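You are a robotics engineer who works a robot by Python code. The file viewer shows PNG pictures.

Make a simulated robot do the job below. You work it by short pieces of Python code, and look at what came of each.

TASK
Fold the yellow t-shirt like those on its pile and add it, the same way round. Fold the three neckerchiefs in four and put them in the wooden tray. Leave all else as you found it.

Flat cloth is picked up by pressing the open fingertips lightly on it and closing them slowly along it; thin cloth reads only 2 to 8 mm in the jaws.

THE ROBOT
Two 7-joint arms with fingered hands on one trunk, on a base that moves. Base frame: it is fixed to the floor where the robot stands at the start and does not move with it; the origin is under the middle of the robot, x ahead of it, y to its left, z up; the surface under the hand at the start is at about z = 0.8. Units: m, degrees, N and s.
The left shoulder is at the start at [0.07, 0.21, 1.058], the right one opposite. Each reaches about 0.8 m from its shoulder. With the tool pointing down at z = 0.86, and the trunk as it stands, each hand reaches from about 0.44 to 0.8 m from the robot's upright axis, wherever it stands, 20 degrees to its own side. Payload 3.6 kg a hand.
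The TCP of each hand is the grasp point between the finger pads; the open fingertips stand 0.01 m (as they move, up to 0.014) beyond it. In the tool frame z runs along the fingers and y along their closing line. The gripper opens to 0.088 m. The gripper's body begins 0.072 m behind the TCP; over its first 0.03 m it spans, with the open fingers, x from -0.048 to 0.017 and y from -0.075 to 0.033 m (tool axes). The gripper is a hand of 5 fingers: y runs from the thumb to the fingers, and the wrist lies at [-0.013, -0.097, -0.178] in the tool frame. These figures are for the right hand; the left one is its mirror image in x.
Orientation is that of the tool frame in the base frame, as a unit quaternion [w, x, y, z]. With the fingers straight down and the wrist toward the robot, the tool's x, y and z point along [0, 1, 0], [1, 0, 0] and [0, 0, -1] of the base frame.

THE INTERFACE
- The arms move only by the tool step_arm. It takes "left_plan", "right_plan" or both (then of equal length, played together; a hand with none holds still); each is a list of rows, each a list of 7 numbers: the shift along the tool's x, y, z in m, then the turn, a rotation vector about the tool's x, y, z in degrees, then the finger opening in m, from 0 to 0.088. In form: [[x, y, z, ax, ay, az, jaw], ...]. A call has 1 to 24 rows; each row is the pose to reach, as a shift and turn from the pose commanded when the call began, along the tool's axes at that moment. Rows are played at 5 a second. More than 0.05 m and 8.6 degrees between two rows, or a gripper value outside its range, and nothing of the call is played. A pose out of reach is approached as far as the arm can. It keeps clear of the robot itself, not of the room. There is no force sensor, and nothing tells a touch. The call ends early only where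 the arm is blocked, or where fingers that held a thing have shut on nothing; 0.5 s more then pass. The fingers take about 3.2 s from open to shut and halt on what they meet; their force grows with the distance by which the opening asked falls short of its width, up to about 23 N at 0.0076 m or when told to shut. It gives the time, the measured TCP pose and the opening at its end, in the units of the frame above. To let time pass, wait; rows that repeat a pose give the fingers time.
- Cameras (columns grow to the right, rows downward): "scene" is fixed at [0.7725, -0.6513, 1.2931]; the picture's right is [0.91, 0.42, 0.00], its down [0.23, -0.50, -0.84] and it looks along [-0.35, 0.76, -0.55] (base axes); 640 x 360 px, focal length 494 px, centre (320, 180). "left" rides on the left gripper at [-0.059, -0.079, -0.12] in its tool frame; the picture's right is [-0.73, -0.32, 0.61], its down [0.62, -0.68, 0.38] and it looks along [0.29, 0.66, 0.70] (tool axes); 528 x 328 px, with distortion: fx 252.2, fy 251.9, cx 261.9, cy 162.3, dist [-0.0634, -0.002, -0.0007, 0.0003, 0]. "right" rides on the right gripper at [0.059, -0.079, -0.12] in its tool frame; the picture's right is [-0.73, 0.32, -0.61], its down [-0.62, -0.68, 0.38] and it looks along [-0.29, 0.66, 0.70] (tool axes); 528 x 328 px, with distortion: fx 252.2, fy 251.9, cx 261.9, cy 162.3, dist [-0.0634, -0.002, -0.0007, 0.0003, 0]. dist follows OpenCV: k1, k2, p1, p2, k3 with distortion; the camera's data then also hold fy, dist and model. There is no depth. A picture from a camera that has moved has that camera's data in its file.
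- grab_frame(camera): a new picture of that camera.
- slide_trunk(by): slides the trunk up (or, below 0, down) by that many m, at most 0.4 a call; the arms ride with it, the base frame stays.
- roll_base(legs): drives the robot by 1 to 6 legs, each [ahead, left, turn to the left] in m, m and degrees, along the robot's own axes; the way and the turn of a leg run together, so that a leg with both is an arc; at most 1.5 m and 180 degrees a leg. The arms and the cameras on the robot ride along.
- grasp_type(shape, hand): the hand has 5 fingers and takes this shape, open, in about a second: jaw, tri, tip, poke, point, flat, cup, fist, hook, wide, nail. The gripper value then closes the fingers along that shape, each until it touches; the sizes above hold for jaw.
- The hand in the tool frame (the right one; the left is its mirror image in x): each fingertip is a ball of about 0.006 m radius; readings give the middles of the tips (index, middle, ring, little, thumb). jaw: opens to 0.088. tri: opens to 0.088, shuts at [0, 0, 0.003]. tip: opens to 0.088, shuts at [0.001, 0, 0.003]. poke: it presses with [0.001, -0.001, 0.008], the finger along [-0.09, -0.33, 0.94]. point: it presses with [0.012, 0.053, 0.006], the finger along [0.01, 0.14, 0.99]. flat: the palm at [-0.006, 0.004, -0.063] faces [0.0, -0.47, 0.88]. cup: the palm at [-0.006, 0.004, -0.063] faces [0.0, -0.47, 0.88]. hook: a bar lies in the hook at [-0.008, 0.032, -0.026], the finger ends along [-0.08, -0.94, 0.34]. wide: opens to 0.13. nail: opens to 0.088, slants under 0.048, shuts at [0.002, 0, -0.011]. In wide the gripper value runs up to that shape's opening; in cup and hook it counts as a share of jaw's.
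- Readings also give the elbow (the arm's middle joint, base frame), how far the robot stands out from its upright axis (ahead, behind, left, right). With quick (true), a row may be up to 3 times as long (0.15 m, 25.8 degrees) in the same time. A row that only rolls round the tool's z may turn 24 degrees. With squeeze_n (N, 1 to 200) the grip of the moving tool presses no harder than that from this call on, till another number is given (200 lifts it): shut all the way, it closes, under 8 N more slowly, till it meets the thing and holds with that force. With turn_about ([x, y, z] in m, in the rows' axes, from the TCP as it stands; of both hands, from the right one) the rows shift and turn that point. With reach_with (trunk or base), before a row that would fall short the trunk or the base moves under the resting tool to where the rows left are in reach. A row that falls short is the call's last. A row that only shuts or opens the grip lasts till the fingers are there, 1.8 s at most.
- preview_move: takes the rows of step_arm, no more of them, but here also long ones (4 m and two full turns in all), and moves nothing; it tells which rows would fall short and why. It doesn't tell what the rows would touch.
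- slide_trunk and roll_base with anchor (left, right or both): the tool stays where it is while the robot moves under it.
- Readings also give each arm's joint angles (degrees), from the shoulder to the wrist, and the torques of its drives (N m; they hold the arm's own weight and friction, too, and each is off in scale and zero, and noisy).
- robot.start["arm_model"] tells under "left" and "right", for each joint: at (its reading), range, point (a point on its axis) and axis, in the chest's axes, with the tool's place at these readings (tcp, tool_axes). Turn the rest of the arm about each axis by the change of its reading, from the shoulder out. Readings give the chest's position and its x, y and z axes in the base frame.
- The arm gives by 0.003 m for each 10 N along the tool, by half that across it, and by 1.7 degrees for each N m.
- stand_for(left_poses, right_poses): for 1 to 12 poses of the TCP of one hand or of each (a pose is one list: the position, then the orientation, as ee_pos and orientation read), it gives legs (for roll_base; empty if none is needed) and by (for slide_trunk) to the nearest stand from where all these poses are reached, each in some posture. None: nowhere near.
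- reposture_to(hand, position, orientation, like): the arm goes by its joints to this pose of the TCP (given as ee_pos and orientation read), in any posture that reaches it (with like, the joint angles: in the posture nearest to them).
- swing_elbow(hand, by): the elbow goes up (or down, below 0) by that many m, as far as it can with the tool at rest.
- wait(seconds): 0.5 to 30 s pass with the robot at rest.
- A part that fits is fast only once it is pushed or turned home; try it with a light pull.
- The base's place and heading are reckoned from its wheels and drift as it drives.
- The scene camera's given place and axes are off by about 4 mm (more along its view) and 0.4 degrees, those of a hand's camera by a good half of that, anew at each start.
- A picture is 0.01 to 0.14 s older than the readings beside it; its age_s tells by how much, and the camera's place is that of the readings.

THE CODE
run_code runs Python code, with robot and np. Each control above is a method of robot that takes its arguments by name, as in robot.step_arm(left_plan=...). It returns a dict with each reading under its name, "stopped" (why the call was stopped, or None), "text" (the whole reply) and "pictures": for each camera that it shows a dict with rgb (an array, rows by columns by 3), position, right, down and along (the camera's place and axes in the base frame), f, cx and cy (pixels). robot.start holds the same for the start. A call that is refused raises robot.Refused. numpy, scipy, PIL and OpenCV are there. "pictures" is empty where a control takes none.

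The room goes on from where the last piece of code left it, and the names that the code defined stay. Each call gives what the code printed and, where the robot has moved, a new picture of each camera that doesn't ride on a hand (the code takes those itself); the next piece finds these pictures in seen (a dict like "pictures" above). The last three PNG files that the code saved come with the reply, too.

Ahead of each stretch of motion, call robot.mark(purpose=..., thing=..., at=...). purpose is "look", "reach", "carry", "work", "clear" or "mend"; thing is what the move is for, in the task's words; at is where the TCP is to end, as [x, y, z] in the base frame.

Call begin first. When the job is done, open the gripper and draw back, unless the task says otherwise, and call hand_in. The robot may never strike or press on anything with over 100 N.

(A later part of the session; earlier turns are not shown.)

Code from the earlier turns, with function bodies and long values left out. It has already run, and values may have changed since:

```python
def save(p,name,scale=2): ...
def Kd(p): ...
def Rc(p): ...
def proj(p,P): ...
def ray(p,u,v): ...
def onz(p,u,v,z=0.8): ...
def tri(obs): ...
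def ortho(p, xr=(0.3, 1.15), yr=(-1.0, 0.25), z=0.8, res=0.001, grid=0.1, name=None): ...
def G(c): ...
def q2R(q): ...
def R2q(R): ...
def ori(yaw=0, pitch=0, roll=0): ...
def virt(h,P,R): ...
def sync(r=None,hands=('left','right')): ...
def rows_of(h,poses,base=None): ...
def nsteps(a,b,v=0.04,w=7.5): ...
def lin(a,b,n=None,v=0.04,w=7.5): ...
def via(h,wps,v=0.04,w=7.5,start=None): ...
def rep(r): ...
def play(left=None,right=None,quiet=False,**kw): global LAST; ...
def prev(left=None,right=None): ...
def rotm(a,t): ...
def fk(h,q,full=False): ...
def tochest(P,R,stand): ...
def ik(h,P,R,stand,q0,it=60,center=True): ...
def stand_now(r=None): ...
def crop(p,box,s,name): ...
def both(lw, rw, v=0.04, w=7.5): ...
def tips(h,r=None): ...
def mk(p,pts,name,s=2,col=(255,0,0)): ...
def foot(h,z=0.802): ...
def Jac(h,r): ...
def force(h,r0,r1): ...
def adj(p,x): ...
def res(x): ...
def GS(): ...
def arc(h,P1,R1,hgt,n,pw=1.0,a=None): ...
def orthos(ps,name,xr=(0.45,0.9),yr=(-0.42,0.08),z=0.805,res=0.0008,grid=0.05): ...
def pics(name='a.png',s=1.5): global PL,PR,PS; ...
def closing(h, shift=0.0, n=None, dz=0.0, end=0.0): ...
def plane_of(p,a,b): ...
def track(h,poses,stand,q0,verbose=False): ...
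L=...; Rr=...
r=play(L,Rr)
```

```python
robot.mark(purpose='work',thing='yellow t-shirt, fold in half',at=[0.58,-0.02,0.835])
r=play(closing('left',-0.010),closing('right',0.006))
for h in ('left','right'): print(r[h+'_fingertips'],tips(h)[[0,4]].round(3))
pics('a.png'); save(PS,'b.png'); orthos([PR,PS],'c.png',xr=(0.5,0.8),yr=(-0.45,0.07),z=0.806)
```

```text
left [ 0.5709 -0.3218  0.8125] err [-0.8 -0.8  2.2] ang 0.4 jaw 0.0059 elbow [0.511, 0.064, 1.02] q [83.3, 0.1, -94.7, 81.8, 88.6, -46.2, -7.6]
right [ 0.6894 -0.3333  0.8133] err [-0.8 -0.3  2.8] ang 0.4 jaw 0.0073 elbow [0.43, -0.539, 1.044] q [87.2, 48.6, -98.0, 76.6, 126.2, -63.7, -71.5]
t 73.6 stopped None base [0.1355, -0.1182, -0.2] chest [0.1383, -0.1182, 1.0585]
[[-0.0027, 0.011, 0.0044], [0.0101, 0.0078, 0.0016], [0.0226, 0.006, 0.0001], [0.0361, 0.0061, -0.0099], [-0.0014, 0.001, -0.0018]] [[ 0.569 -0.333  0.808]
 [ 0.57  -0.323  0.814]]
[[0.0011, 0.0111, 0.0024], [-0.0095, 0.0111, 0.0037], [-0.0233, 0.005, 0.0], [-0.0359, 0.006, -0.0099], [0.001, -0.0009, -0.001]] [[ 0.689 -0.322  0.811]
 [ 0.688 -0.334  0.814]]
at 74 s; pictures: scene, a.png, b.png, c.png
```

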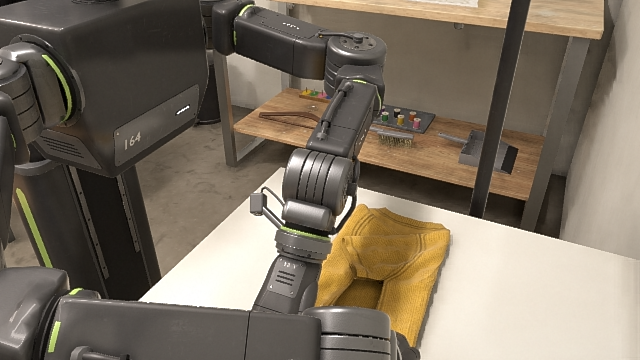

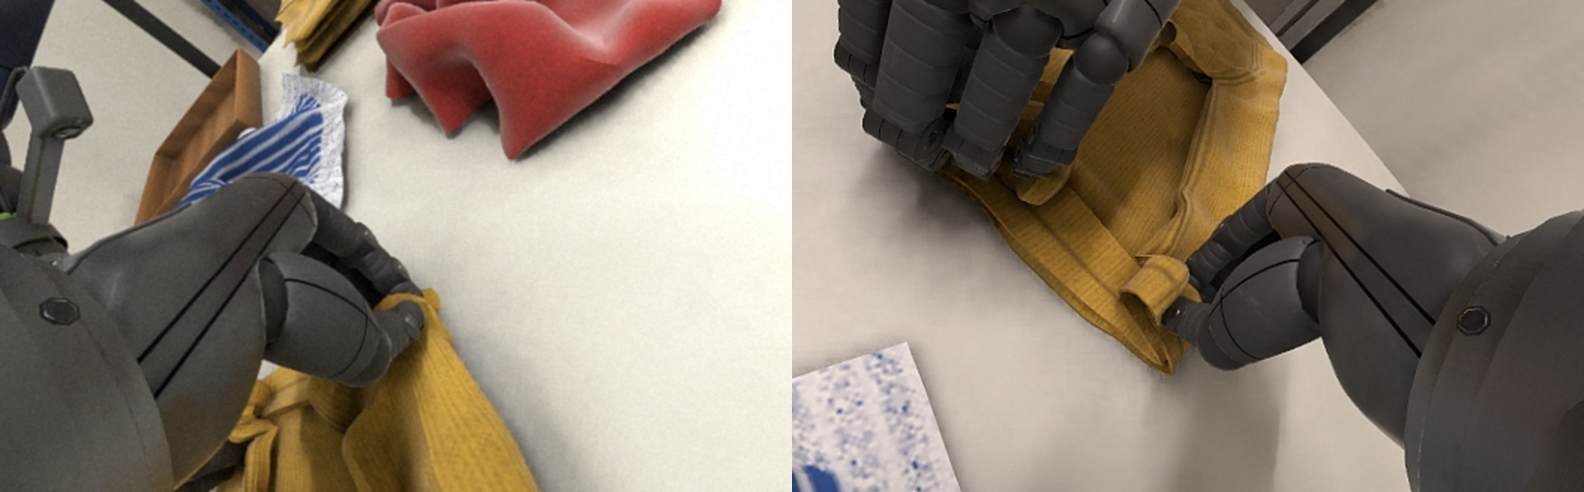

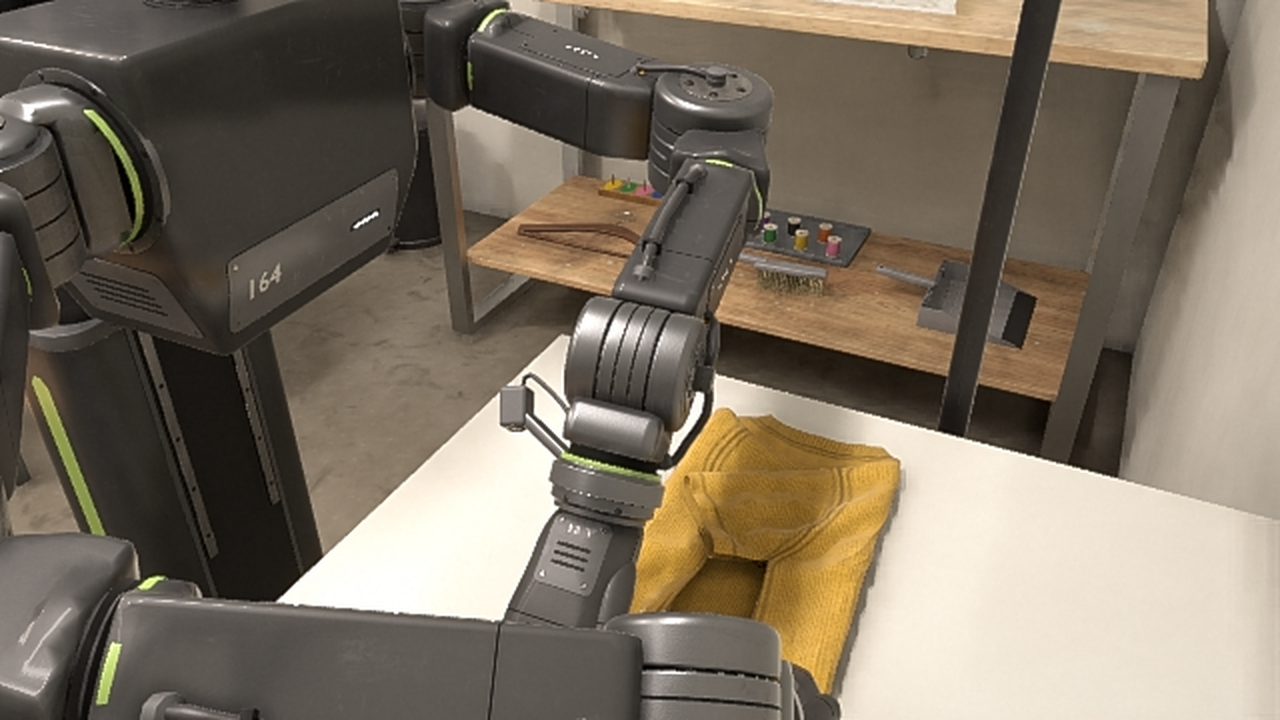

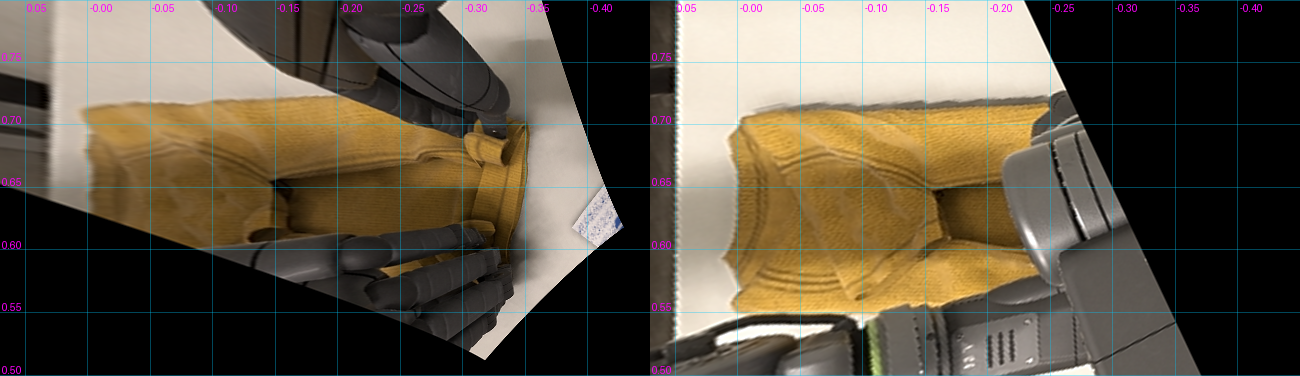

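```python
AL=arc('left',(0.568,-0.05,0.836),ori(-88,25),0.125,20)
AR=arc('right',(0.689,-0.061,0.834),ori(88,-15),0.125,20)
prev(AL,AR)
r=play(AL[:12],AR[:12])
pics('a.png'); save(PS,'b.png')
```

```text
every row is in reach
left fingertips at the last pose, as now bent (base frame): [[0.565, -0.061, 0.836], [0.578, -0.058, 0.837], [0.591, -0.054, 0.838], [0.604, -0.05, 0.847], [0.567, -0.05, 0.838]]
right fingertips at the last pose, as now bent (base frame): [[0.688, -0.051, 0.828], [0.699, -0.051, 0.827], [0.712, -0.056, 0.832], [0.725, -0.053, 0.842], [0.688, -0.061, 0.835]]
left [ 0.5692 -0.1512  0.9453] err [-0.2 -0.2 -0. ] ang 0.2 jaw 0.0024 elbow [0.467, 0.258, 1.044] q [85.4, 37.7, -78.2, 112.1, 104.6, -49.1, -18.4]
right [ 0.6895 -0.1612  0.9442] err [0.  1.2 0.1] ang 0.1 jaw 0.0028 elbow [0.487, -0.435, 1.125] q [104.2, 25.7, -98.3, 76.7, 120.8, -69.1, -41.2]
t 77.4 stopped None base [0.1356, -0.1182, -0.2] chest [0.1402, -0.1169, 1.0582]
at 77 s; pictures: scene, a.png, b.png
```

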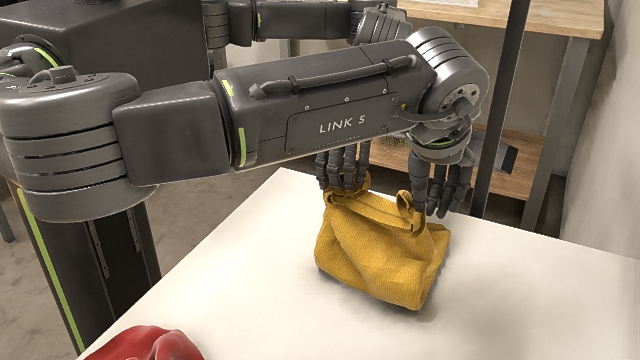

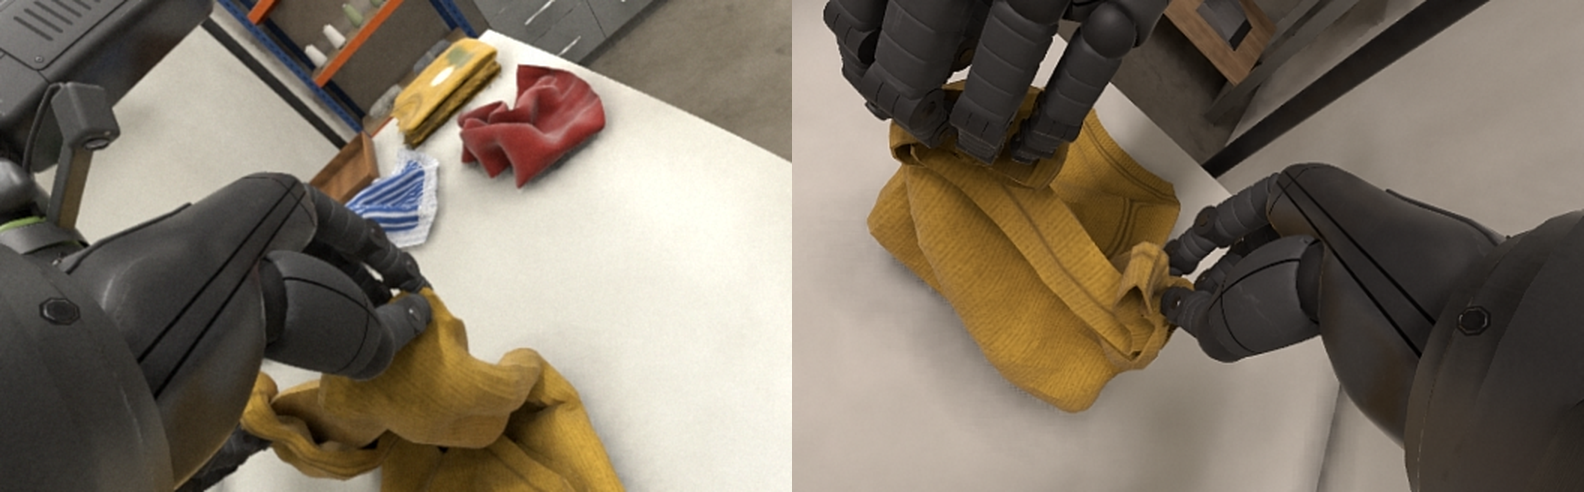

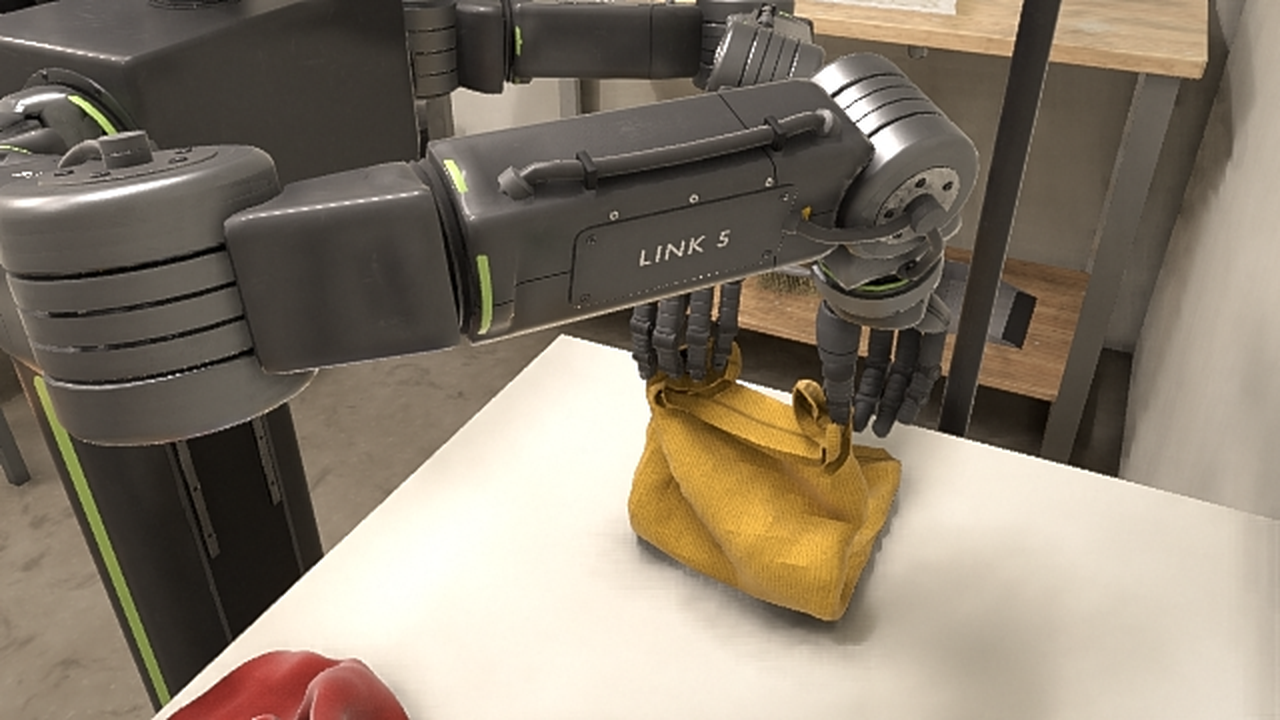

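```python
r=play(AL[12:],AR[12:])
pics('a.png'); crop(PS,(290,160,500,330),5,'b.png'); orthos([PR,PS],'c.png',xr=(0.5,0.8),yr=(-0.3,0.07),z=0.812,res=0.0006)
```

```text
left [ 0.5673 -0.0498  0.8356] err [-0.7  0.2 -0.4] ang 0.2 jaw 0.0024 elbow [0.379, 0.333, 0.971] q [60.4, 56.5, -72.7, 113.0, 119.4, -42.0, -56.3]
right [ 0.6888 -0.0597  0.8339] err [-0.2  1.3 -0.1] ang 0.2 jaw 0.0028 elbow [0.513, -0.331, 1.082] q [95.9, 5.7, -105.8, 64.1, 114.9, -60.8, -36.2]
t 79.5 stopped None base [0.1356, -0.1182, -0.2] chest [0.1399, -0.1159, 1.0585]
at 80 s; pictures: scene, a.png, b.png, c.png
```

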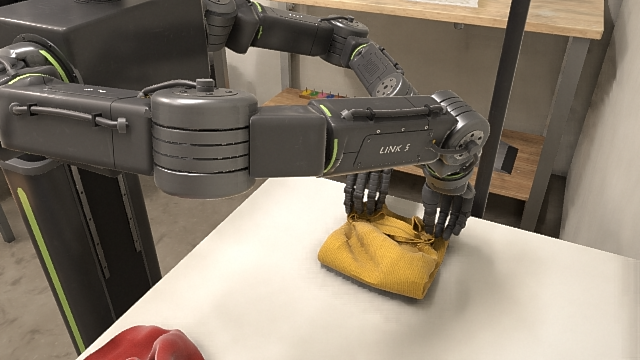

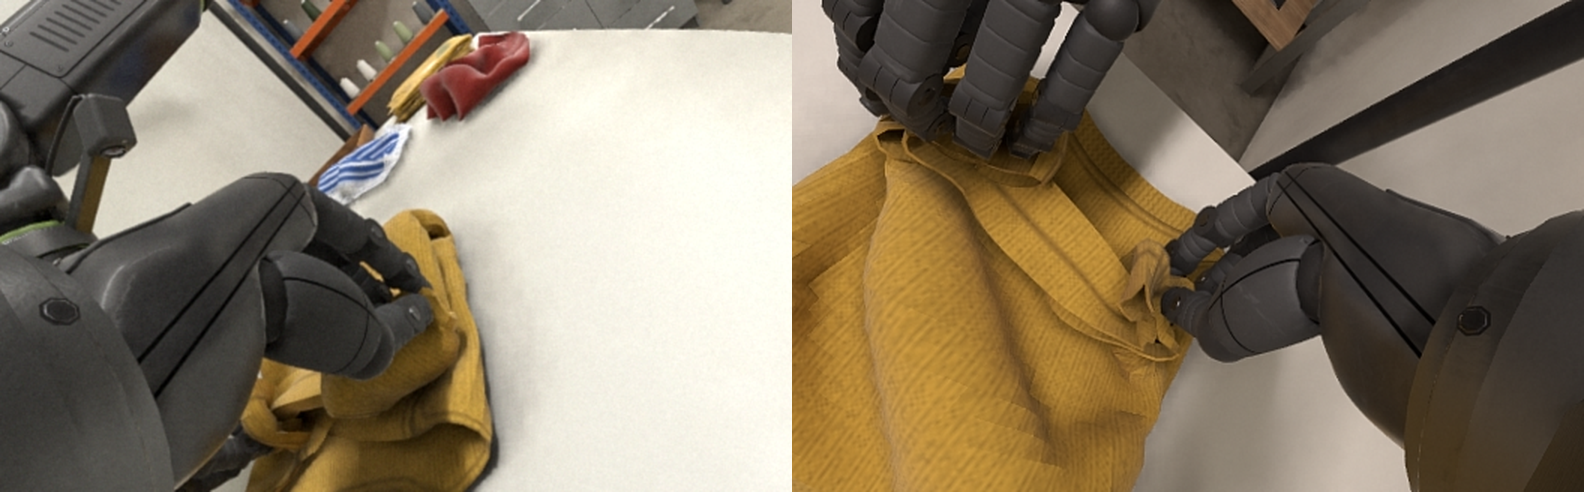

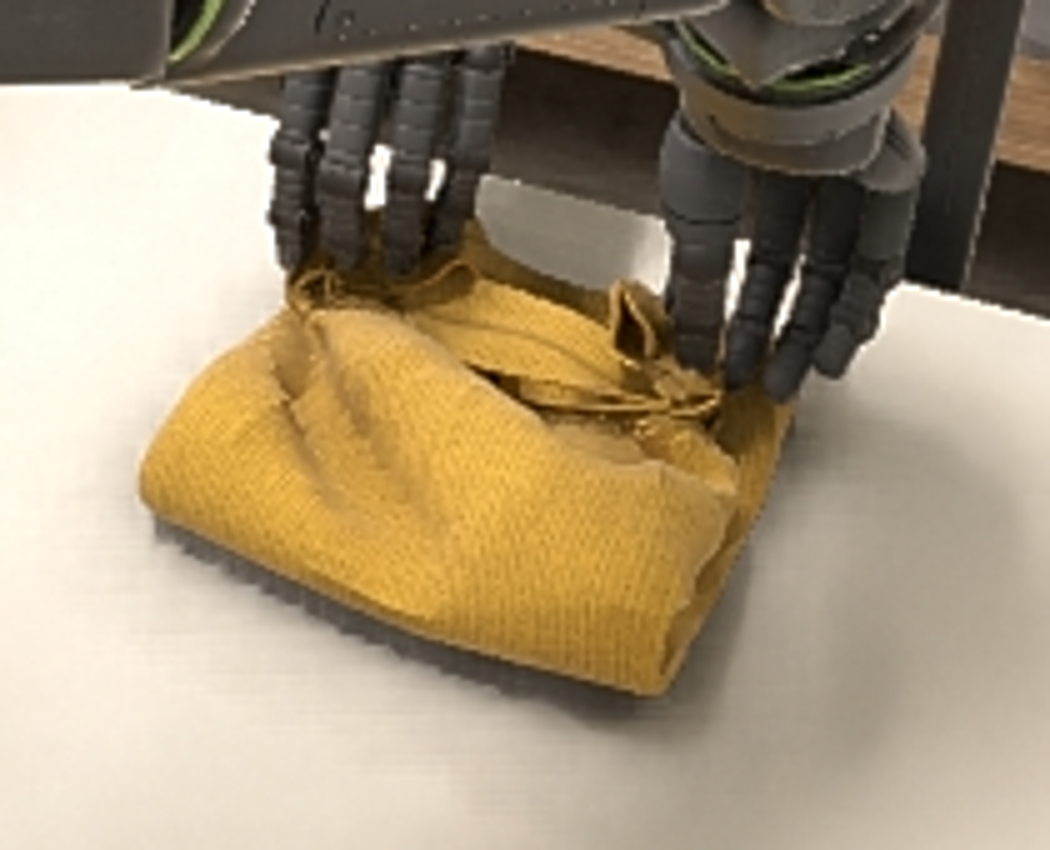

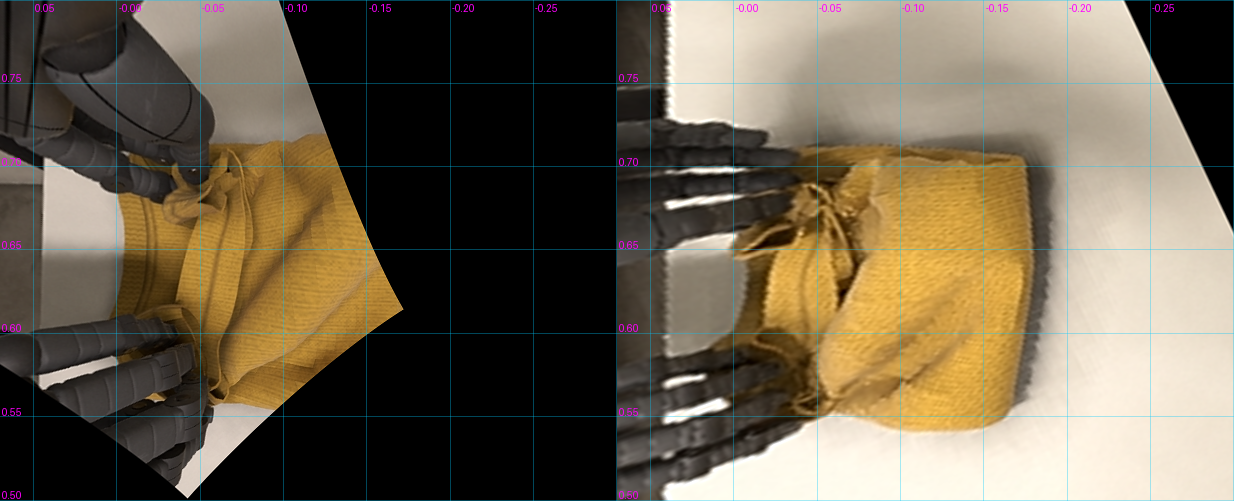

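```python
robot.mark(purpose='clear',thing='yellow t-shirt, hem',at=[0.57,-0.05,0.87])
L,Rr=both([((0.568,-0.042,0.840),ori(-88,14),0.022),((0.568,-0.05,0.872),ori(-88,3),0.026,0.015)],[((0.689,-0.05,0.838),ori(88,-8),0.022),((0.685,-0.06,0.872),ori(88,0),0.026)])
r=play(L,Rr)
pics('a.png'); crop(PS,(290,160,500,330),5,'b.png'); orthos([PR,PS],'c.png',xr=(0.5,0.8),yr=(-0.3,0.07),z=0.82,res=0.0006)
```

```text
left [ 0.5679 -0.0494  0.8718] err [-0.1  0.6 -0.2] ang 0.3 jaw 0.0252 elbow [0.425, 0.309, 1.027] q [80.9, 49.9, -81.2, 115.5, 102.8, -57.3, -27.6]
right [ 0.6849 -0.0585  0.872 ] err [-0.1  1.5  0. ] ang 0.4 jaw 0.0245 elbow [0.509, -0.384, 1.075] q [94.2, 15.9, -97.6, 73.7, 117.5, -54.1, -39.0]
t 81.9 stopped None base [0.1356, -0.1182, -0.2] chest [0.14, -0.1162, 1.057]
at 82 s; pictures: scene, a.png, b.png, c.png
```

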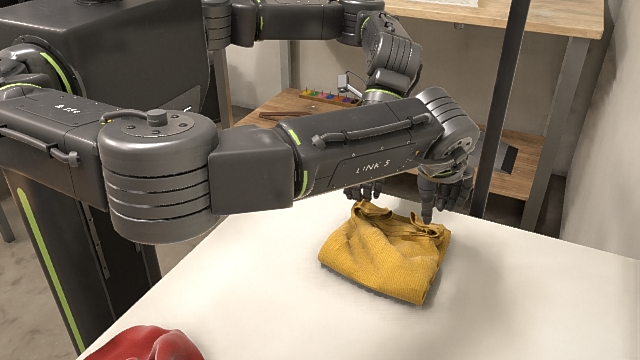

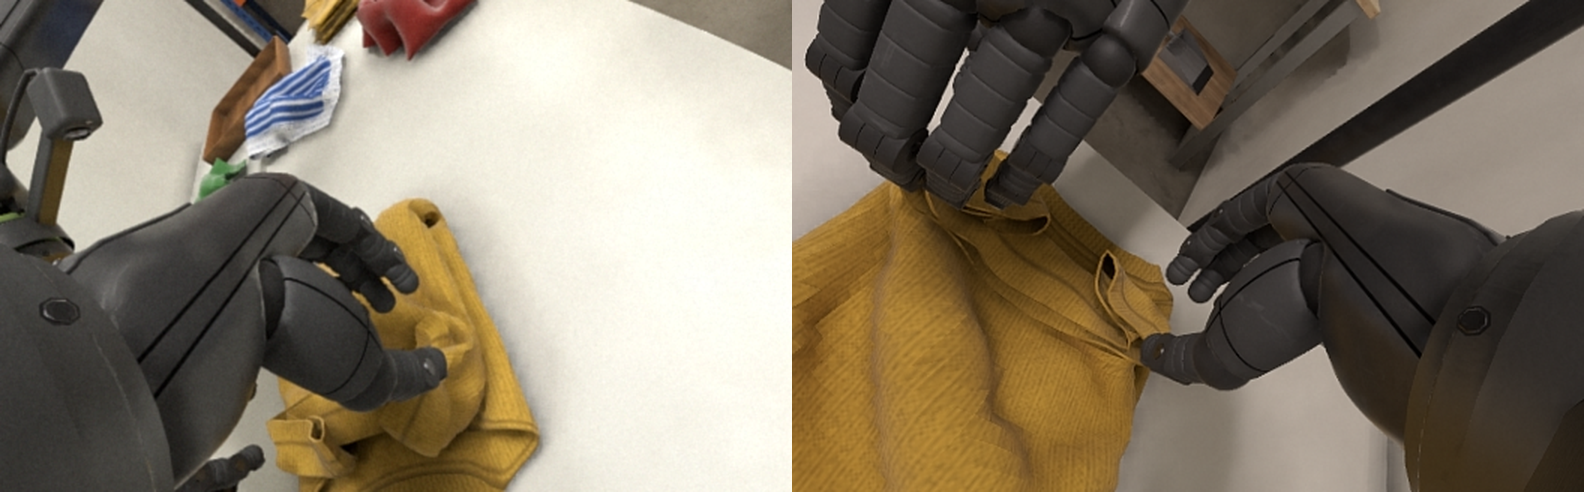

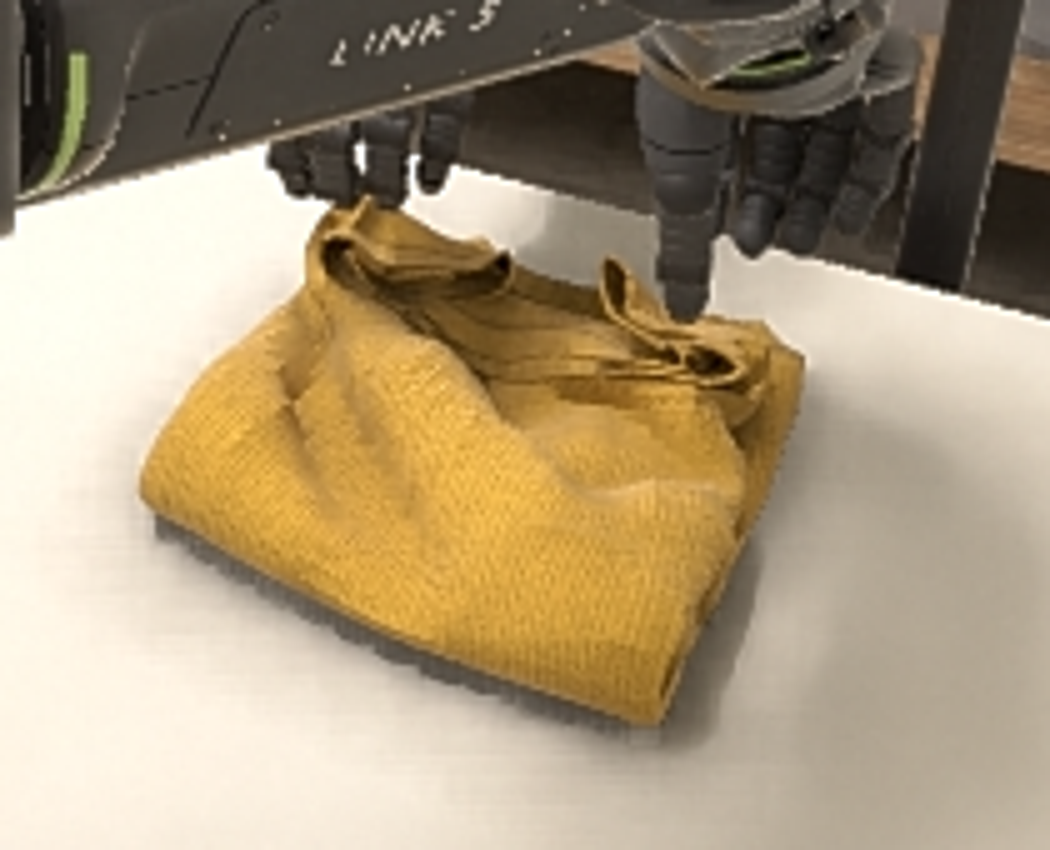

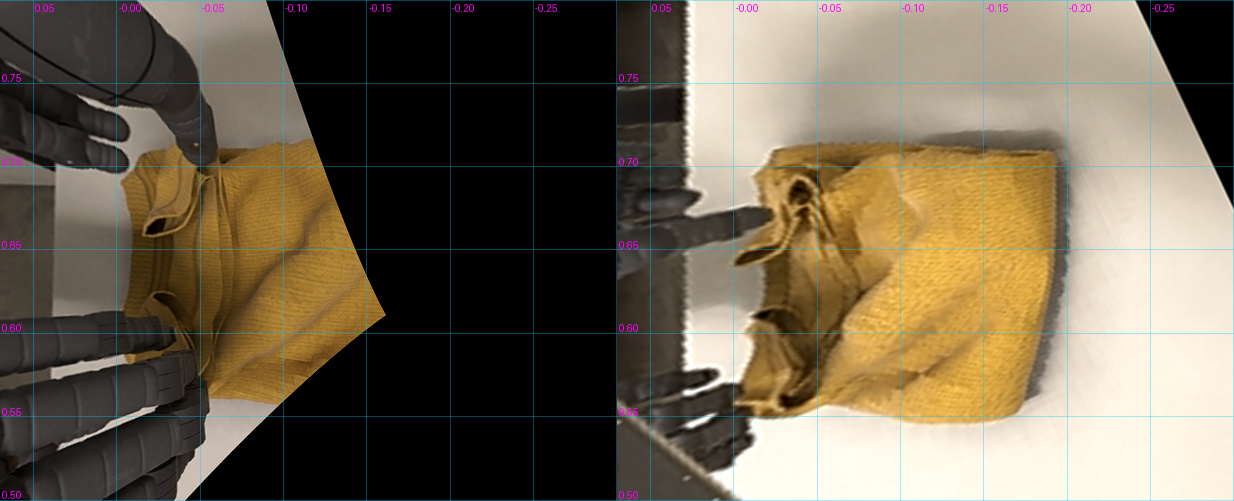

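```python
robot.mark(purpose='work',thing='yellow t-shirt, smooth hem',at=[0.575,0.01,0.828])
L,Rr=both([((0.574,-0.082,0.866),ori(-88,0),0.008,0.015),((0.575,-0.082,0.829),None,None,0.013),((0.575,-0.035,0.827),None,None,0.012)],[((0.678,-0.098,0.866),ori(88,0),0.008),((0.676,-0.098,0.829),None,None),((0.676,-0.048,0.827),None,None)])
prev(L,Rr)
r=play(L,Rr)
pics('a.png'); crop(PS,(290,160,500,330),5,'b.png'); orthos([PR,PS],'c.png',xr=(0.5,0.8),yr=(-0.3,0.07),z=0.82,res=0.0006)
```

```text
every row is in reach
left fingertips at the last pose, as now bent (base frame): [[0.571, -0.054, 0.824], [0.585, -0.054, 0.824], [0.599, -0.053, 0.827], [0.612, -0.055, 0.837], [0.574, -0.016, 0.824]]
right fingertips at the last pose, as now bent (base frame): [[0.671, -0.028, 0.824], [0.685, -0.029, 0.824], [0.699, -0.029, 0.827], [0.712, -0.028, 0.837], [0.675, -0.066, 0.824]]
left [ 0.5746 -0.0352  0.8266] err [-0.4 -0.2 -0.4] ang 0.4 jaw 0.0066 elbow [0.422, 0.308, 1.01] q [76.7, 49.8, -83.3, 113.0, 98.6, -56.8, -30.9]
right [ 0.6756 -0.0471  0.827 ] err [-0.4  0.9  0. ] ang 0.1 jaw 0.0084 elbow [0.51, -0.377, 1.054] q [90.3, 14.5, -100.2, 74.2, 115.5, -49.2, -38.8]
t 84.8 stopped None base [0.1356, -0.1182, -0.2] chest [0.14, -0.1165, 1.0572]
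at 85 s; pictures: scene, a.png, b.png, c.png
```

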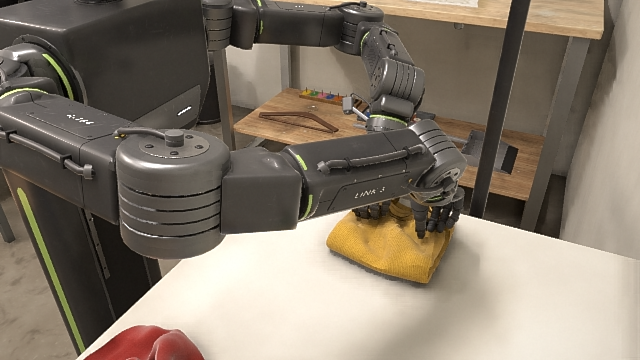

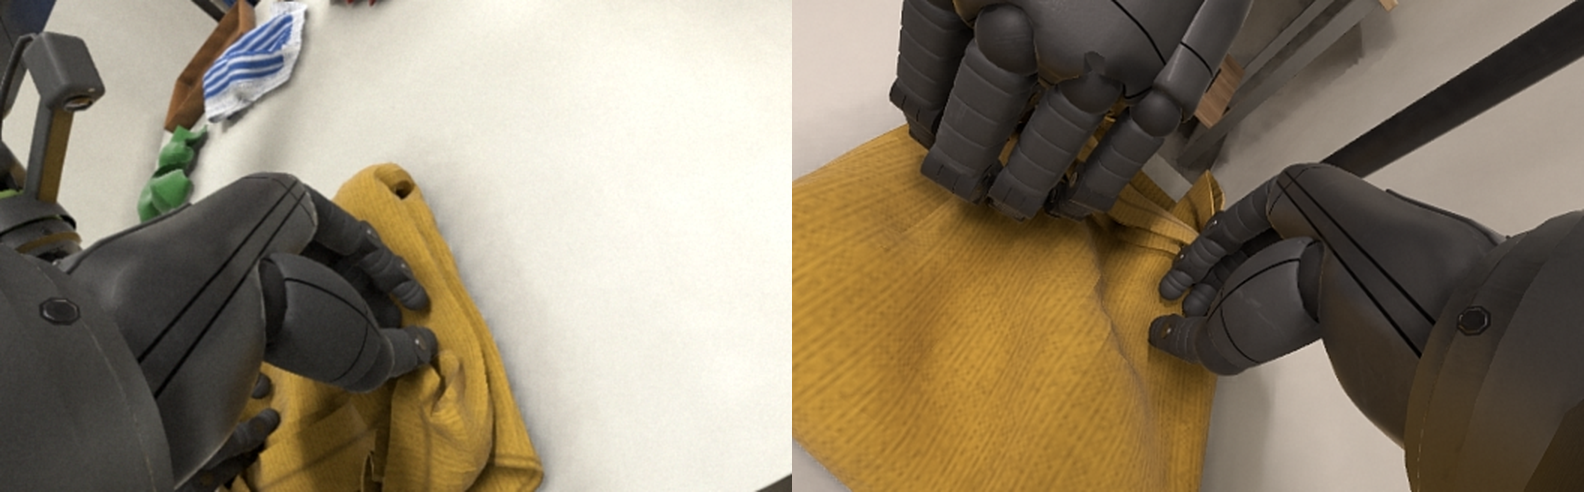

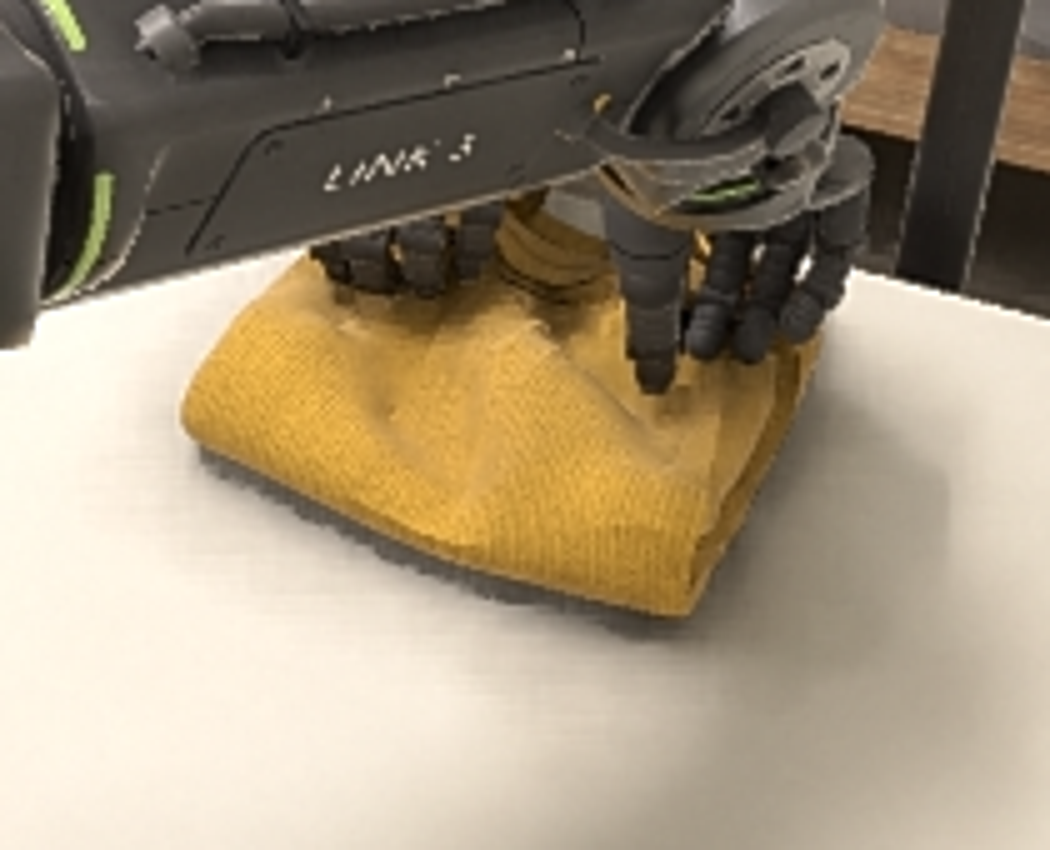

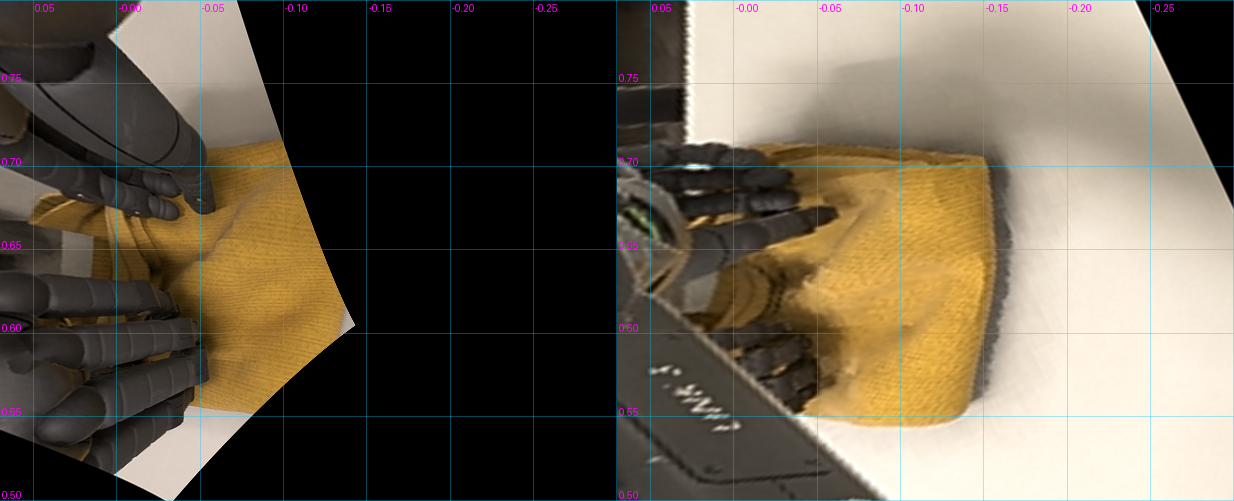

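```python
robot.mark(purpose='mend',thing='yellow t-shirt, hem half',at=[0.575,-0.078,0.818])
L,Rr=both([((0.575,-0.078,0.827),None,None,0.011),((0.575,-0.078,0.817),None,None,0.005)],[((0.676,-0.091,0.827),None,None),((0.676,-0.091,0.829),None,None)])
r=play(L,Rr)
pics('a.png'); crop(PS,(290,160,500,330),5,'b.png'); orthos([PR,PS],'c.png',xr=(0.5,0.8),yr=(-0.3,0.07),z=0.82,res=0.0006)
```

```text
left [ 0.5744 -0.0786  0.8182] err [-0.6 -0.6  1.2] ang 0.4 jaw 0.0066 elbow [0.447, 0.279, 1.006] q [77.3, 42.7, -85.8, 111.2, 94.2, -54.4, -24.7]
right [ 0.6757 -0.0901  0.8286] err [-0.3  0.9 -0.4] ang 0.1 jaw 0.0088 elbow [0.502, -0.413, 1.058] q [91.1, 21.4, -101.0, 79.0, 117.1, -49.4, -41.8]
t 86.7 stopped None base [0.1356, -0.1182, -0.2] chest [0.1397, -0.1165, 1.0575]
at 87 s; pictures: scene, a.png, b.png, c.png
```

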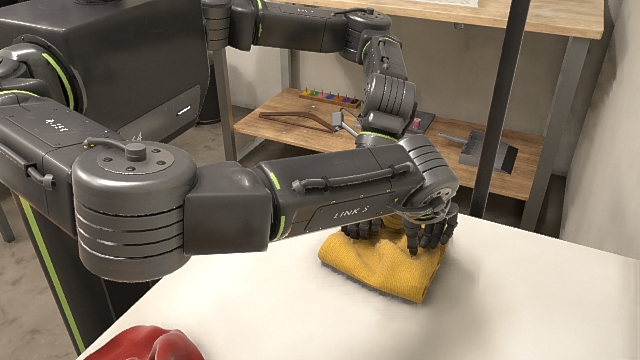

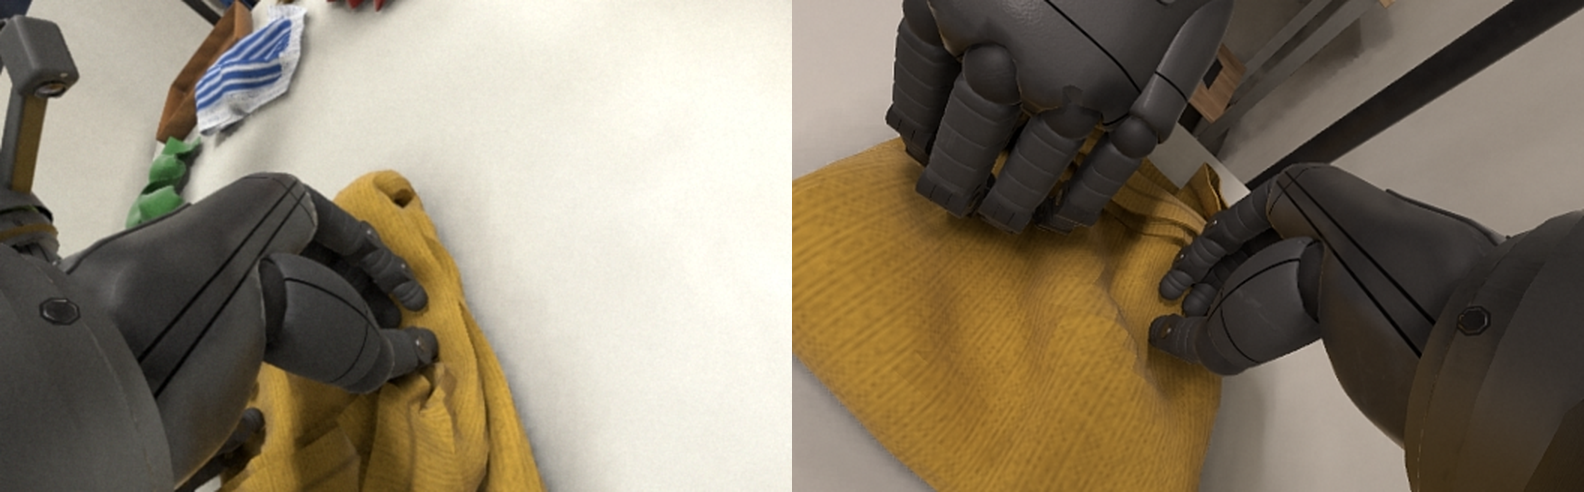

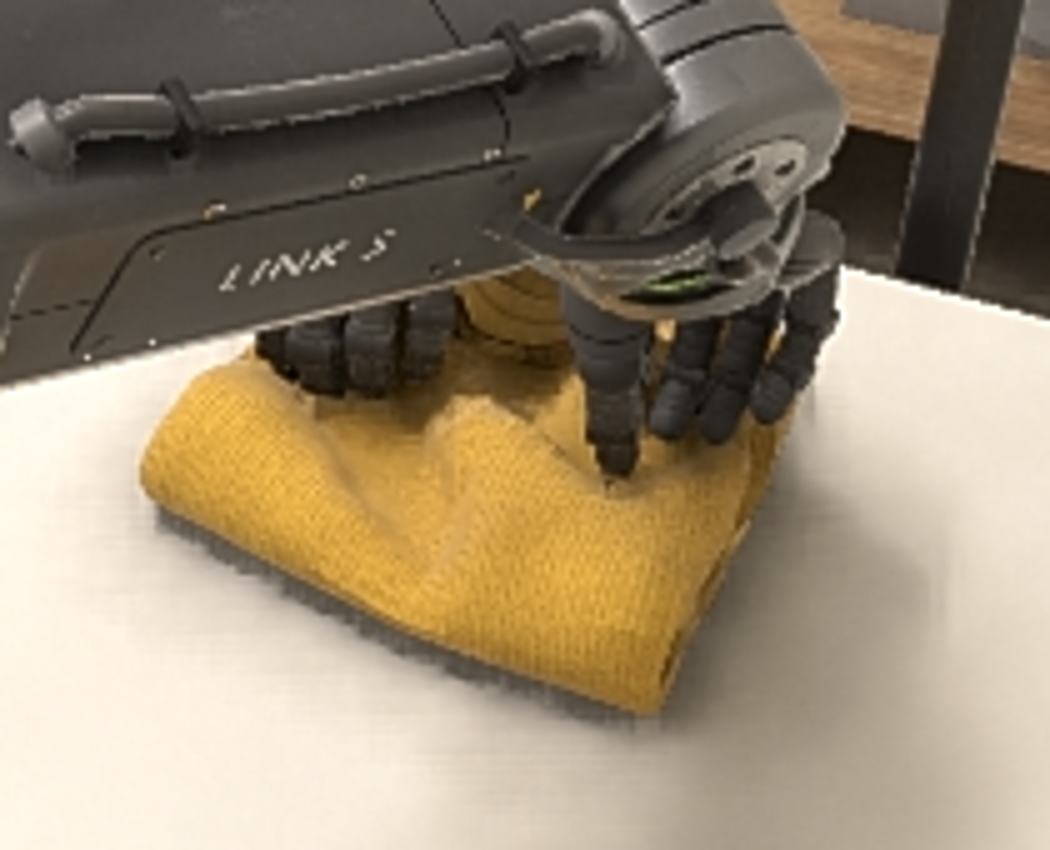

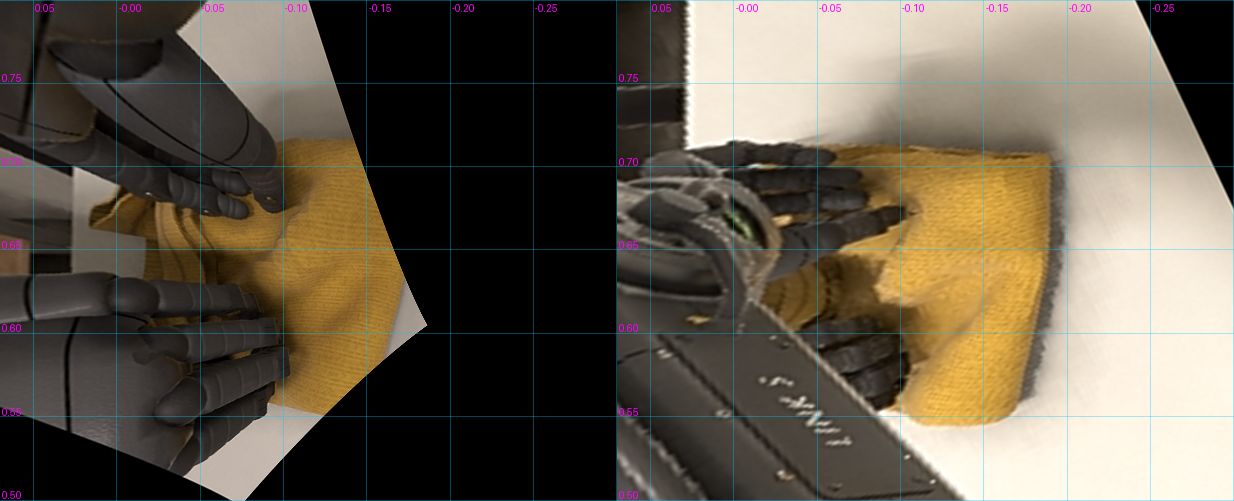

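```python
robot.mark(purpose='work',thing='yellow t-shirt, smooth hem',at=[0.68,0.005,0.828])
L,Rr=both([((0.575,-0.078,0.817),ori(-88,0,8),None,0.02),((0.575,-0.078,0.817),None,None,0.012)],[((0.679,-0.068,0.833),ori(100,0),None),((0.68,-0.002,0.827),ori(102,0),None)])
prev(L,Rr)
r=play(L,Rr)
pics('a.png'); crop(PS,(290,160,500,330),5,'b.png'); orthos([PR,PS],'c.png',xr=(0.5,0.8),yr=(-0.3,0.07),z=0.82,res=0.0006)
```

```text
every row is in reach
left fingertips at the last pose, as now bent (base frame): [[0.571, -0.088, 0.812], [0.584, -0.088, 0.815], [0.598, -0.088, 0.82], [0.609, -0.089, 0.832], [0.575, -0.067, 0.814]]
right fingertips at the last pose, as now bent (base frame): [[0.673, 0.007, 0.824], [0.687, 0.01, 0.823], [0.7, 0.013, 0.827], [0.712, 0.018, 0.838], [0.682, -0.011, 0.825]]
left [ 0.5742 -0.0781  0.8174] err [-0.8 -0.1  0.4] ang 0.4 jaw 0.0053 elbow [0.441, 0.287, 1.007] q [77.5, 44.6, -86.9, 117.0, 83.7, -51.1, -20.1]
right [ 6.797e-01 -6.000e-04  8.269e-01] err [-0.3  1.4 -0.1] ang 0.0 jaw 0.0088 elbow [0.513, -0.308, 1.04] q [87.4, 1.7, -96.3, 55.2, 122.5, -60.7, -58.7]
t 88.9 stopped None base [0.1356, -0.1182, -0.2] chest [0.1399, -0.1163, 1.0572]
at 89 s; pictures: scene, a.png, b.png, c.png
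```

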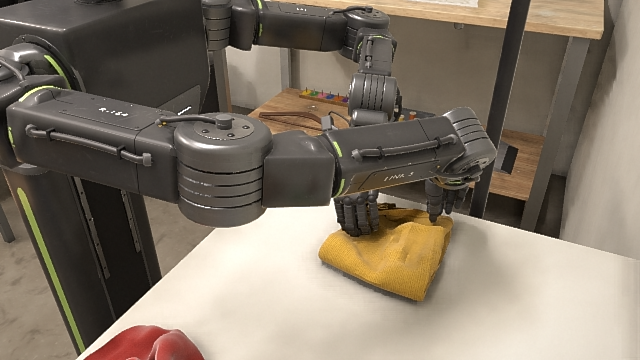

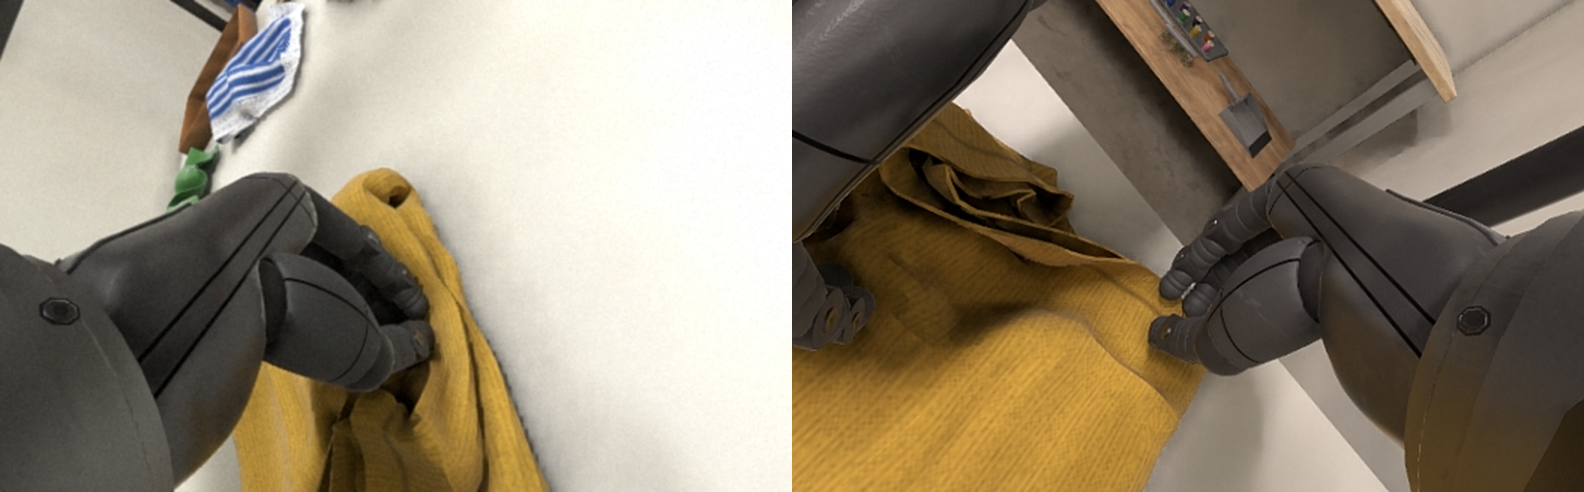

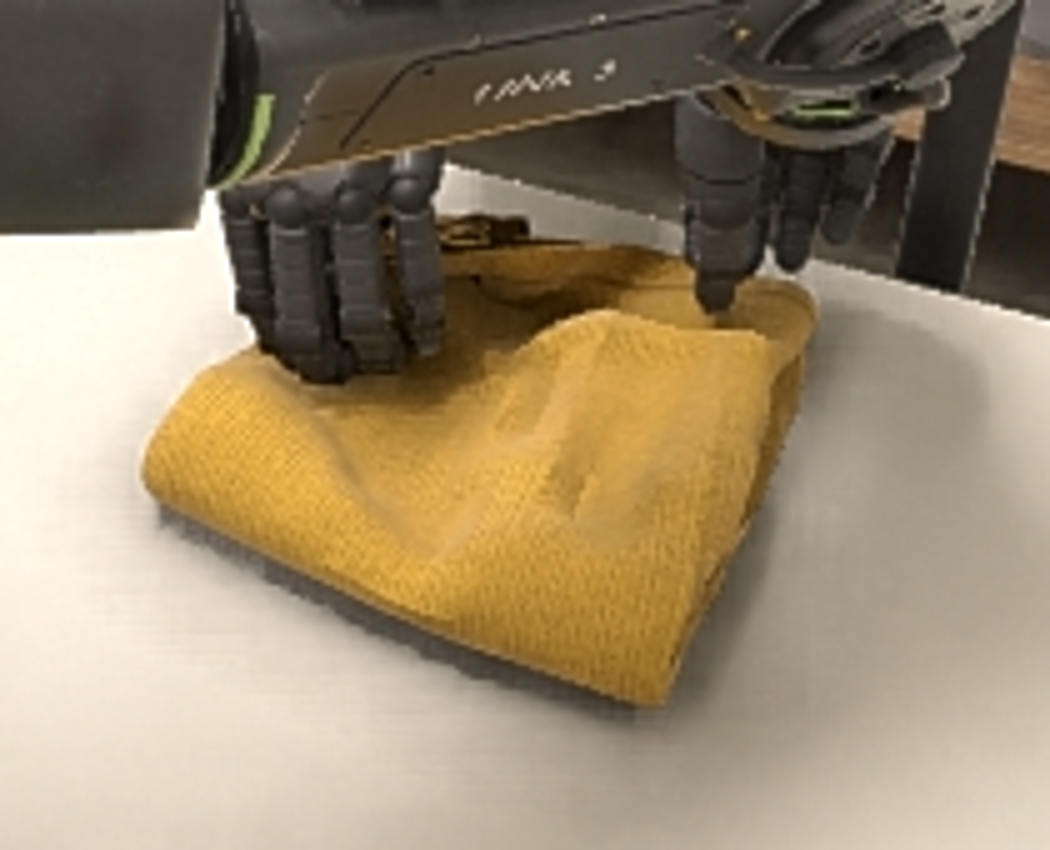

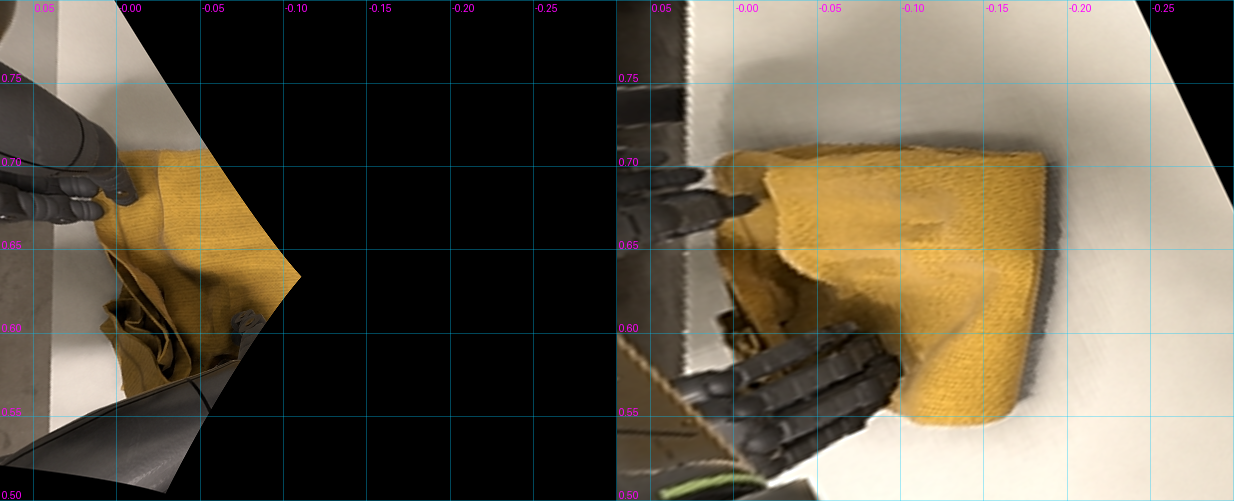

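```python
r=play(right=via('right',[((0.68,0.002,0.855),None,None,0.015),((0.675,-0.095,0.858),ori(95,0),None,0.035),((0.672,-0.105,0.828),ori(90,0),None,0.015),((0.672,-0.105,0.8165),None,None,0.006)]),quiet=True)
r=play(left=via('left',[((0.575,-0.076,0.831),ori(-88,0,3),None,0.008),((0.575,-0.04,0.829),ori(-88,0,0),None,0.012),((0.575,0.018,0.827),None,None,0.012),((0.575,0.022,0.865),None,0.015,0.02)]))
pics('a.png'); crop(PS,(290,160,500,330),5,'b.png'); orthos([PR,PS],'c.png',xr=(0.5,0.8),yr=(-0.3,0.07),z=0.82,res=0.0006)
```

```text
left [0.5739 0.0222 0.864 ] err [-1.1  0.2 -1. ] ang 0.3 jaw 0.0143 elbow [0.389, 0.34, 1.031] q [80.4, 58.8, -81.0, 113.9, 107.7, -62.0, -38.5]
right [ 0.6719 -0.1037  0.8192] err [-0.1  1.3  2.7] ang 0.2 jaw 0.0066 elbow [0.499, -0.423, 1.049] q [89.2, 23.3, -99.8, 79.7, 116.6, -50.8, -45.0]
t 95.3 stopped None base [0.1356, -0.1182, -0.2] chest [0.1389, -0.1163, 1.0575]
at 95 s; pictures: scene, a.png, b.png, c.png
```

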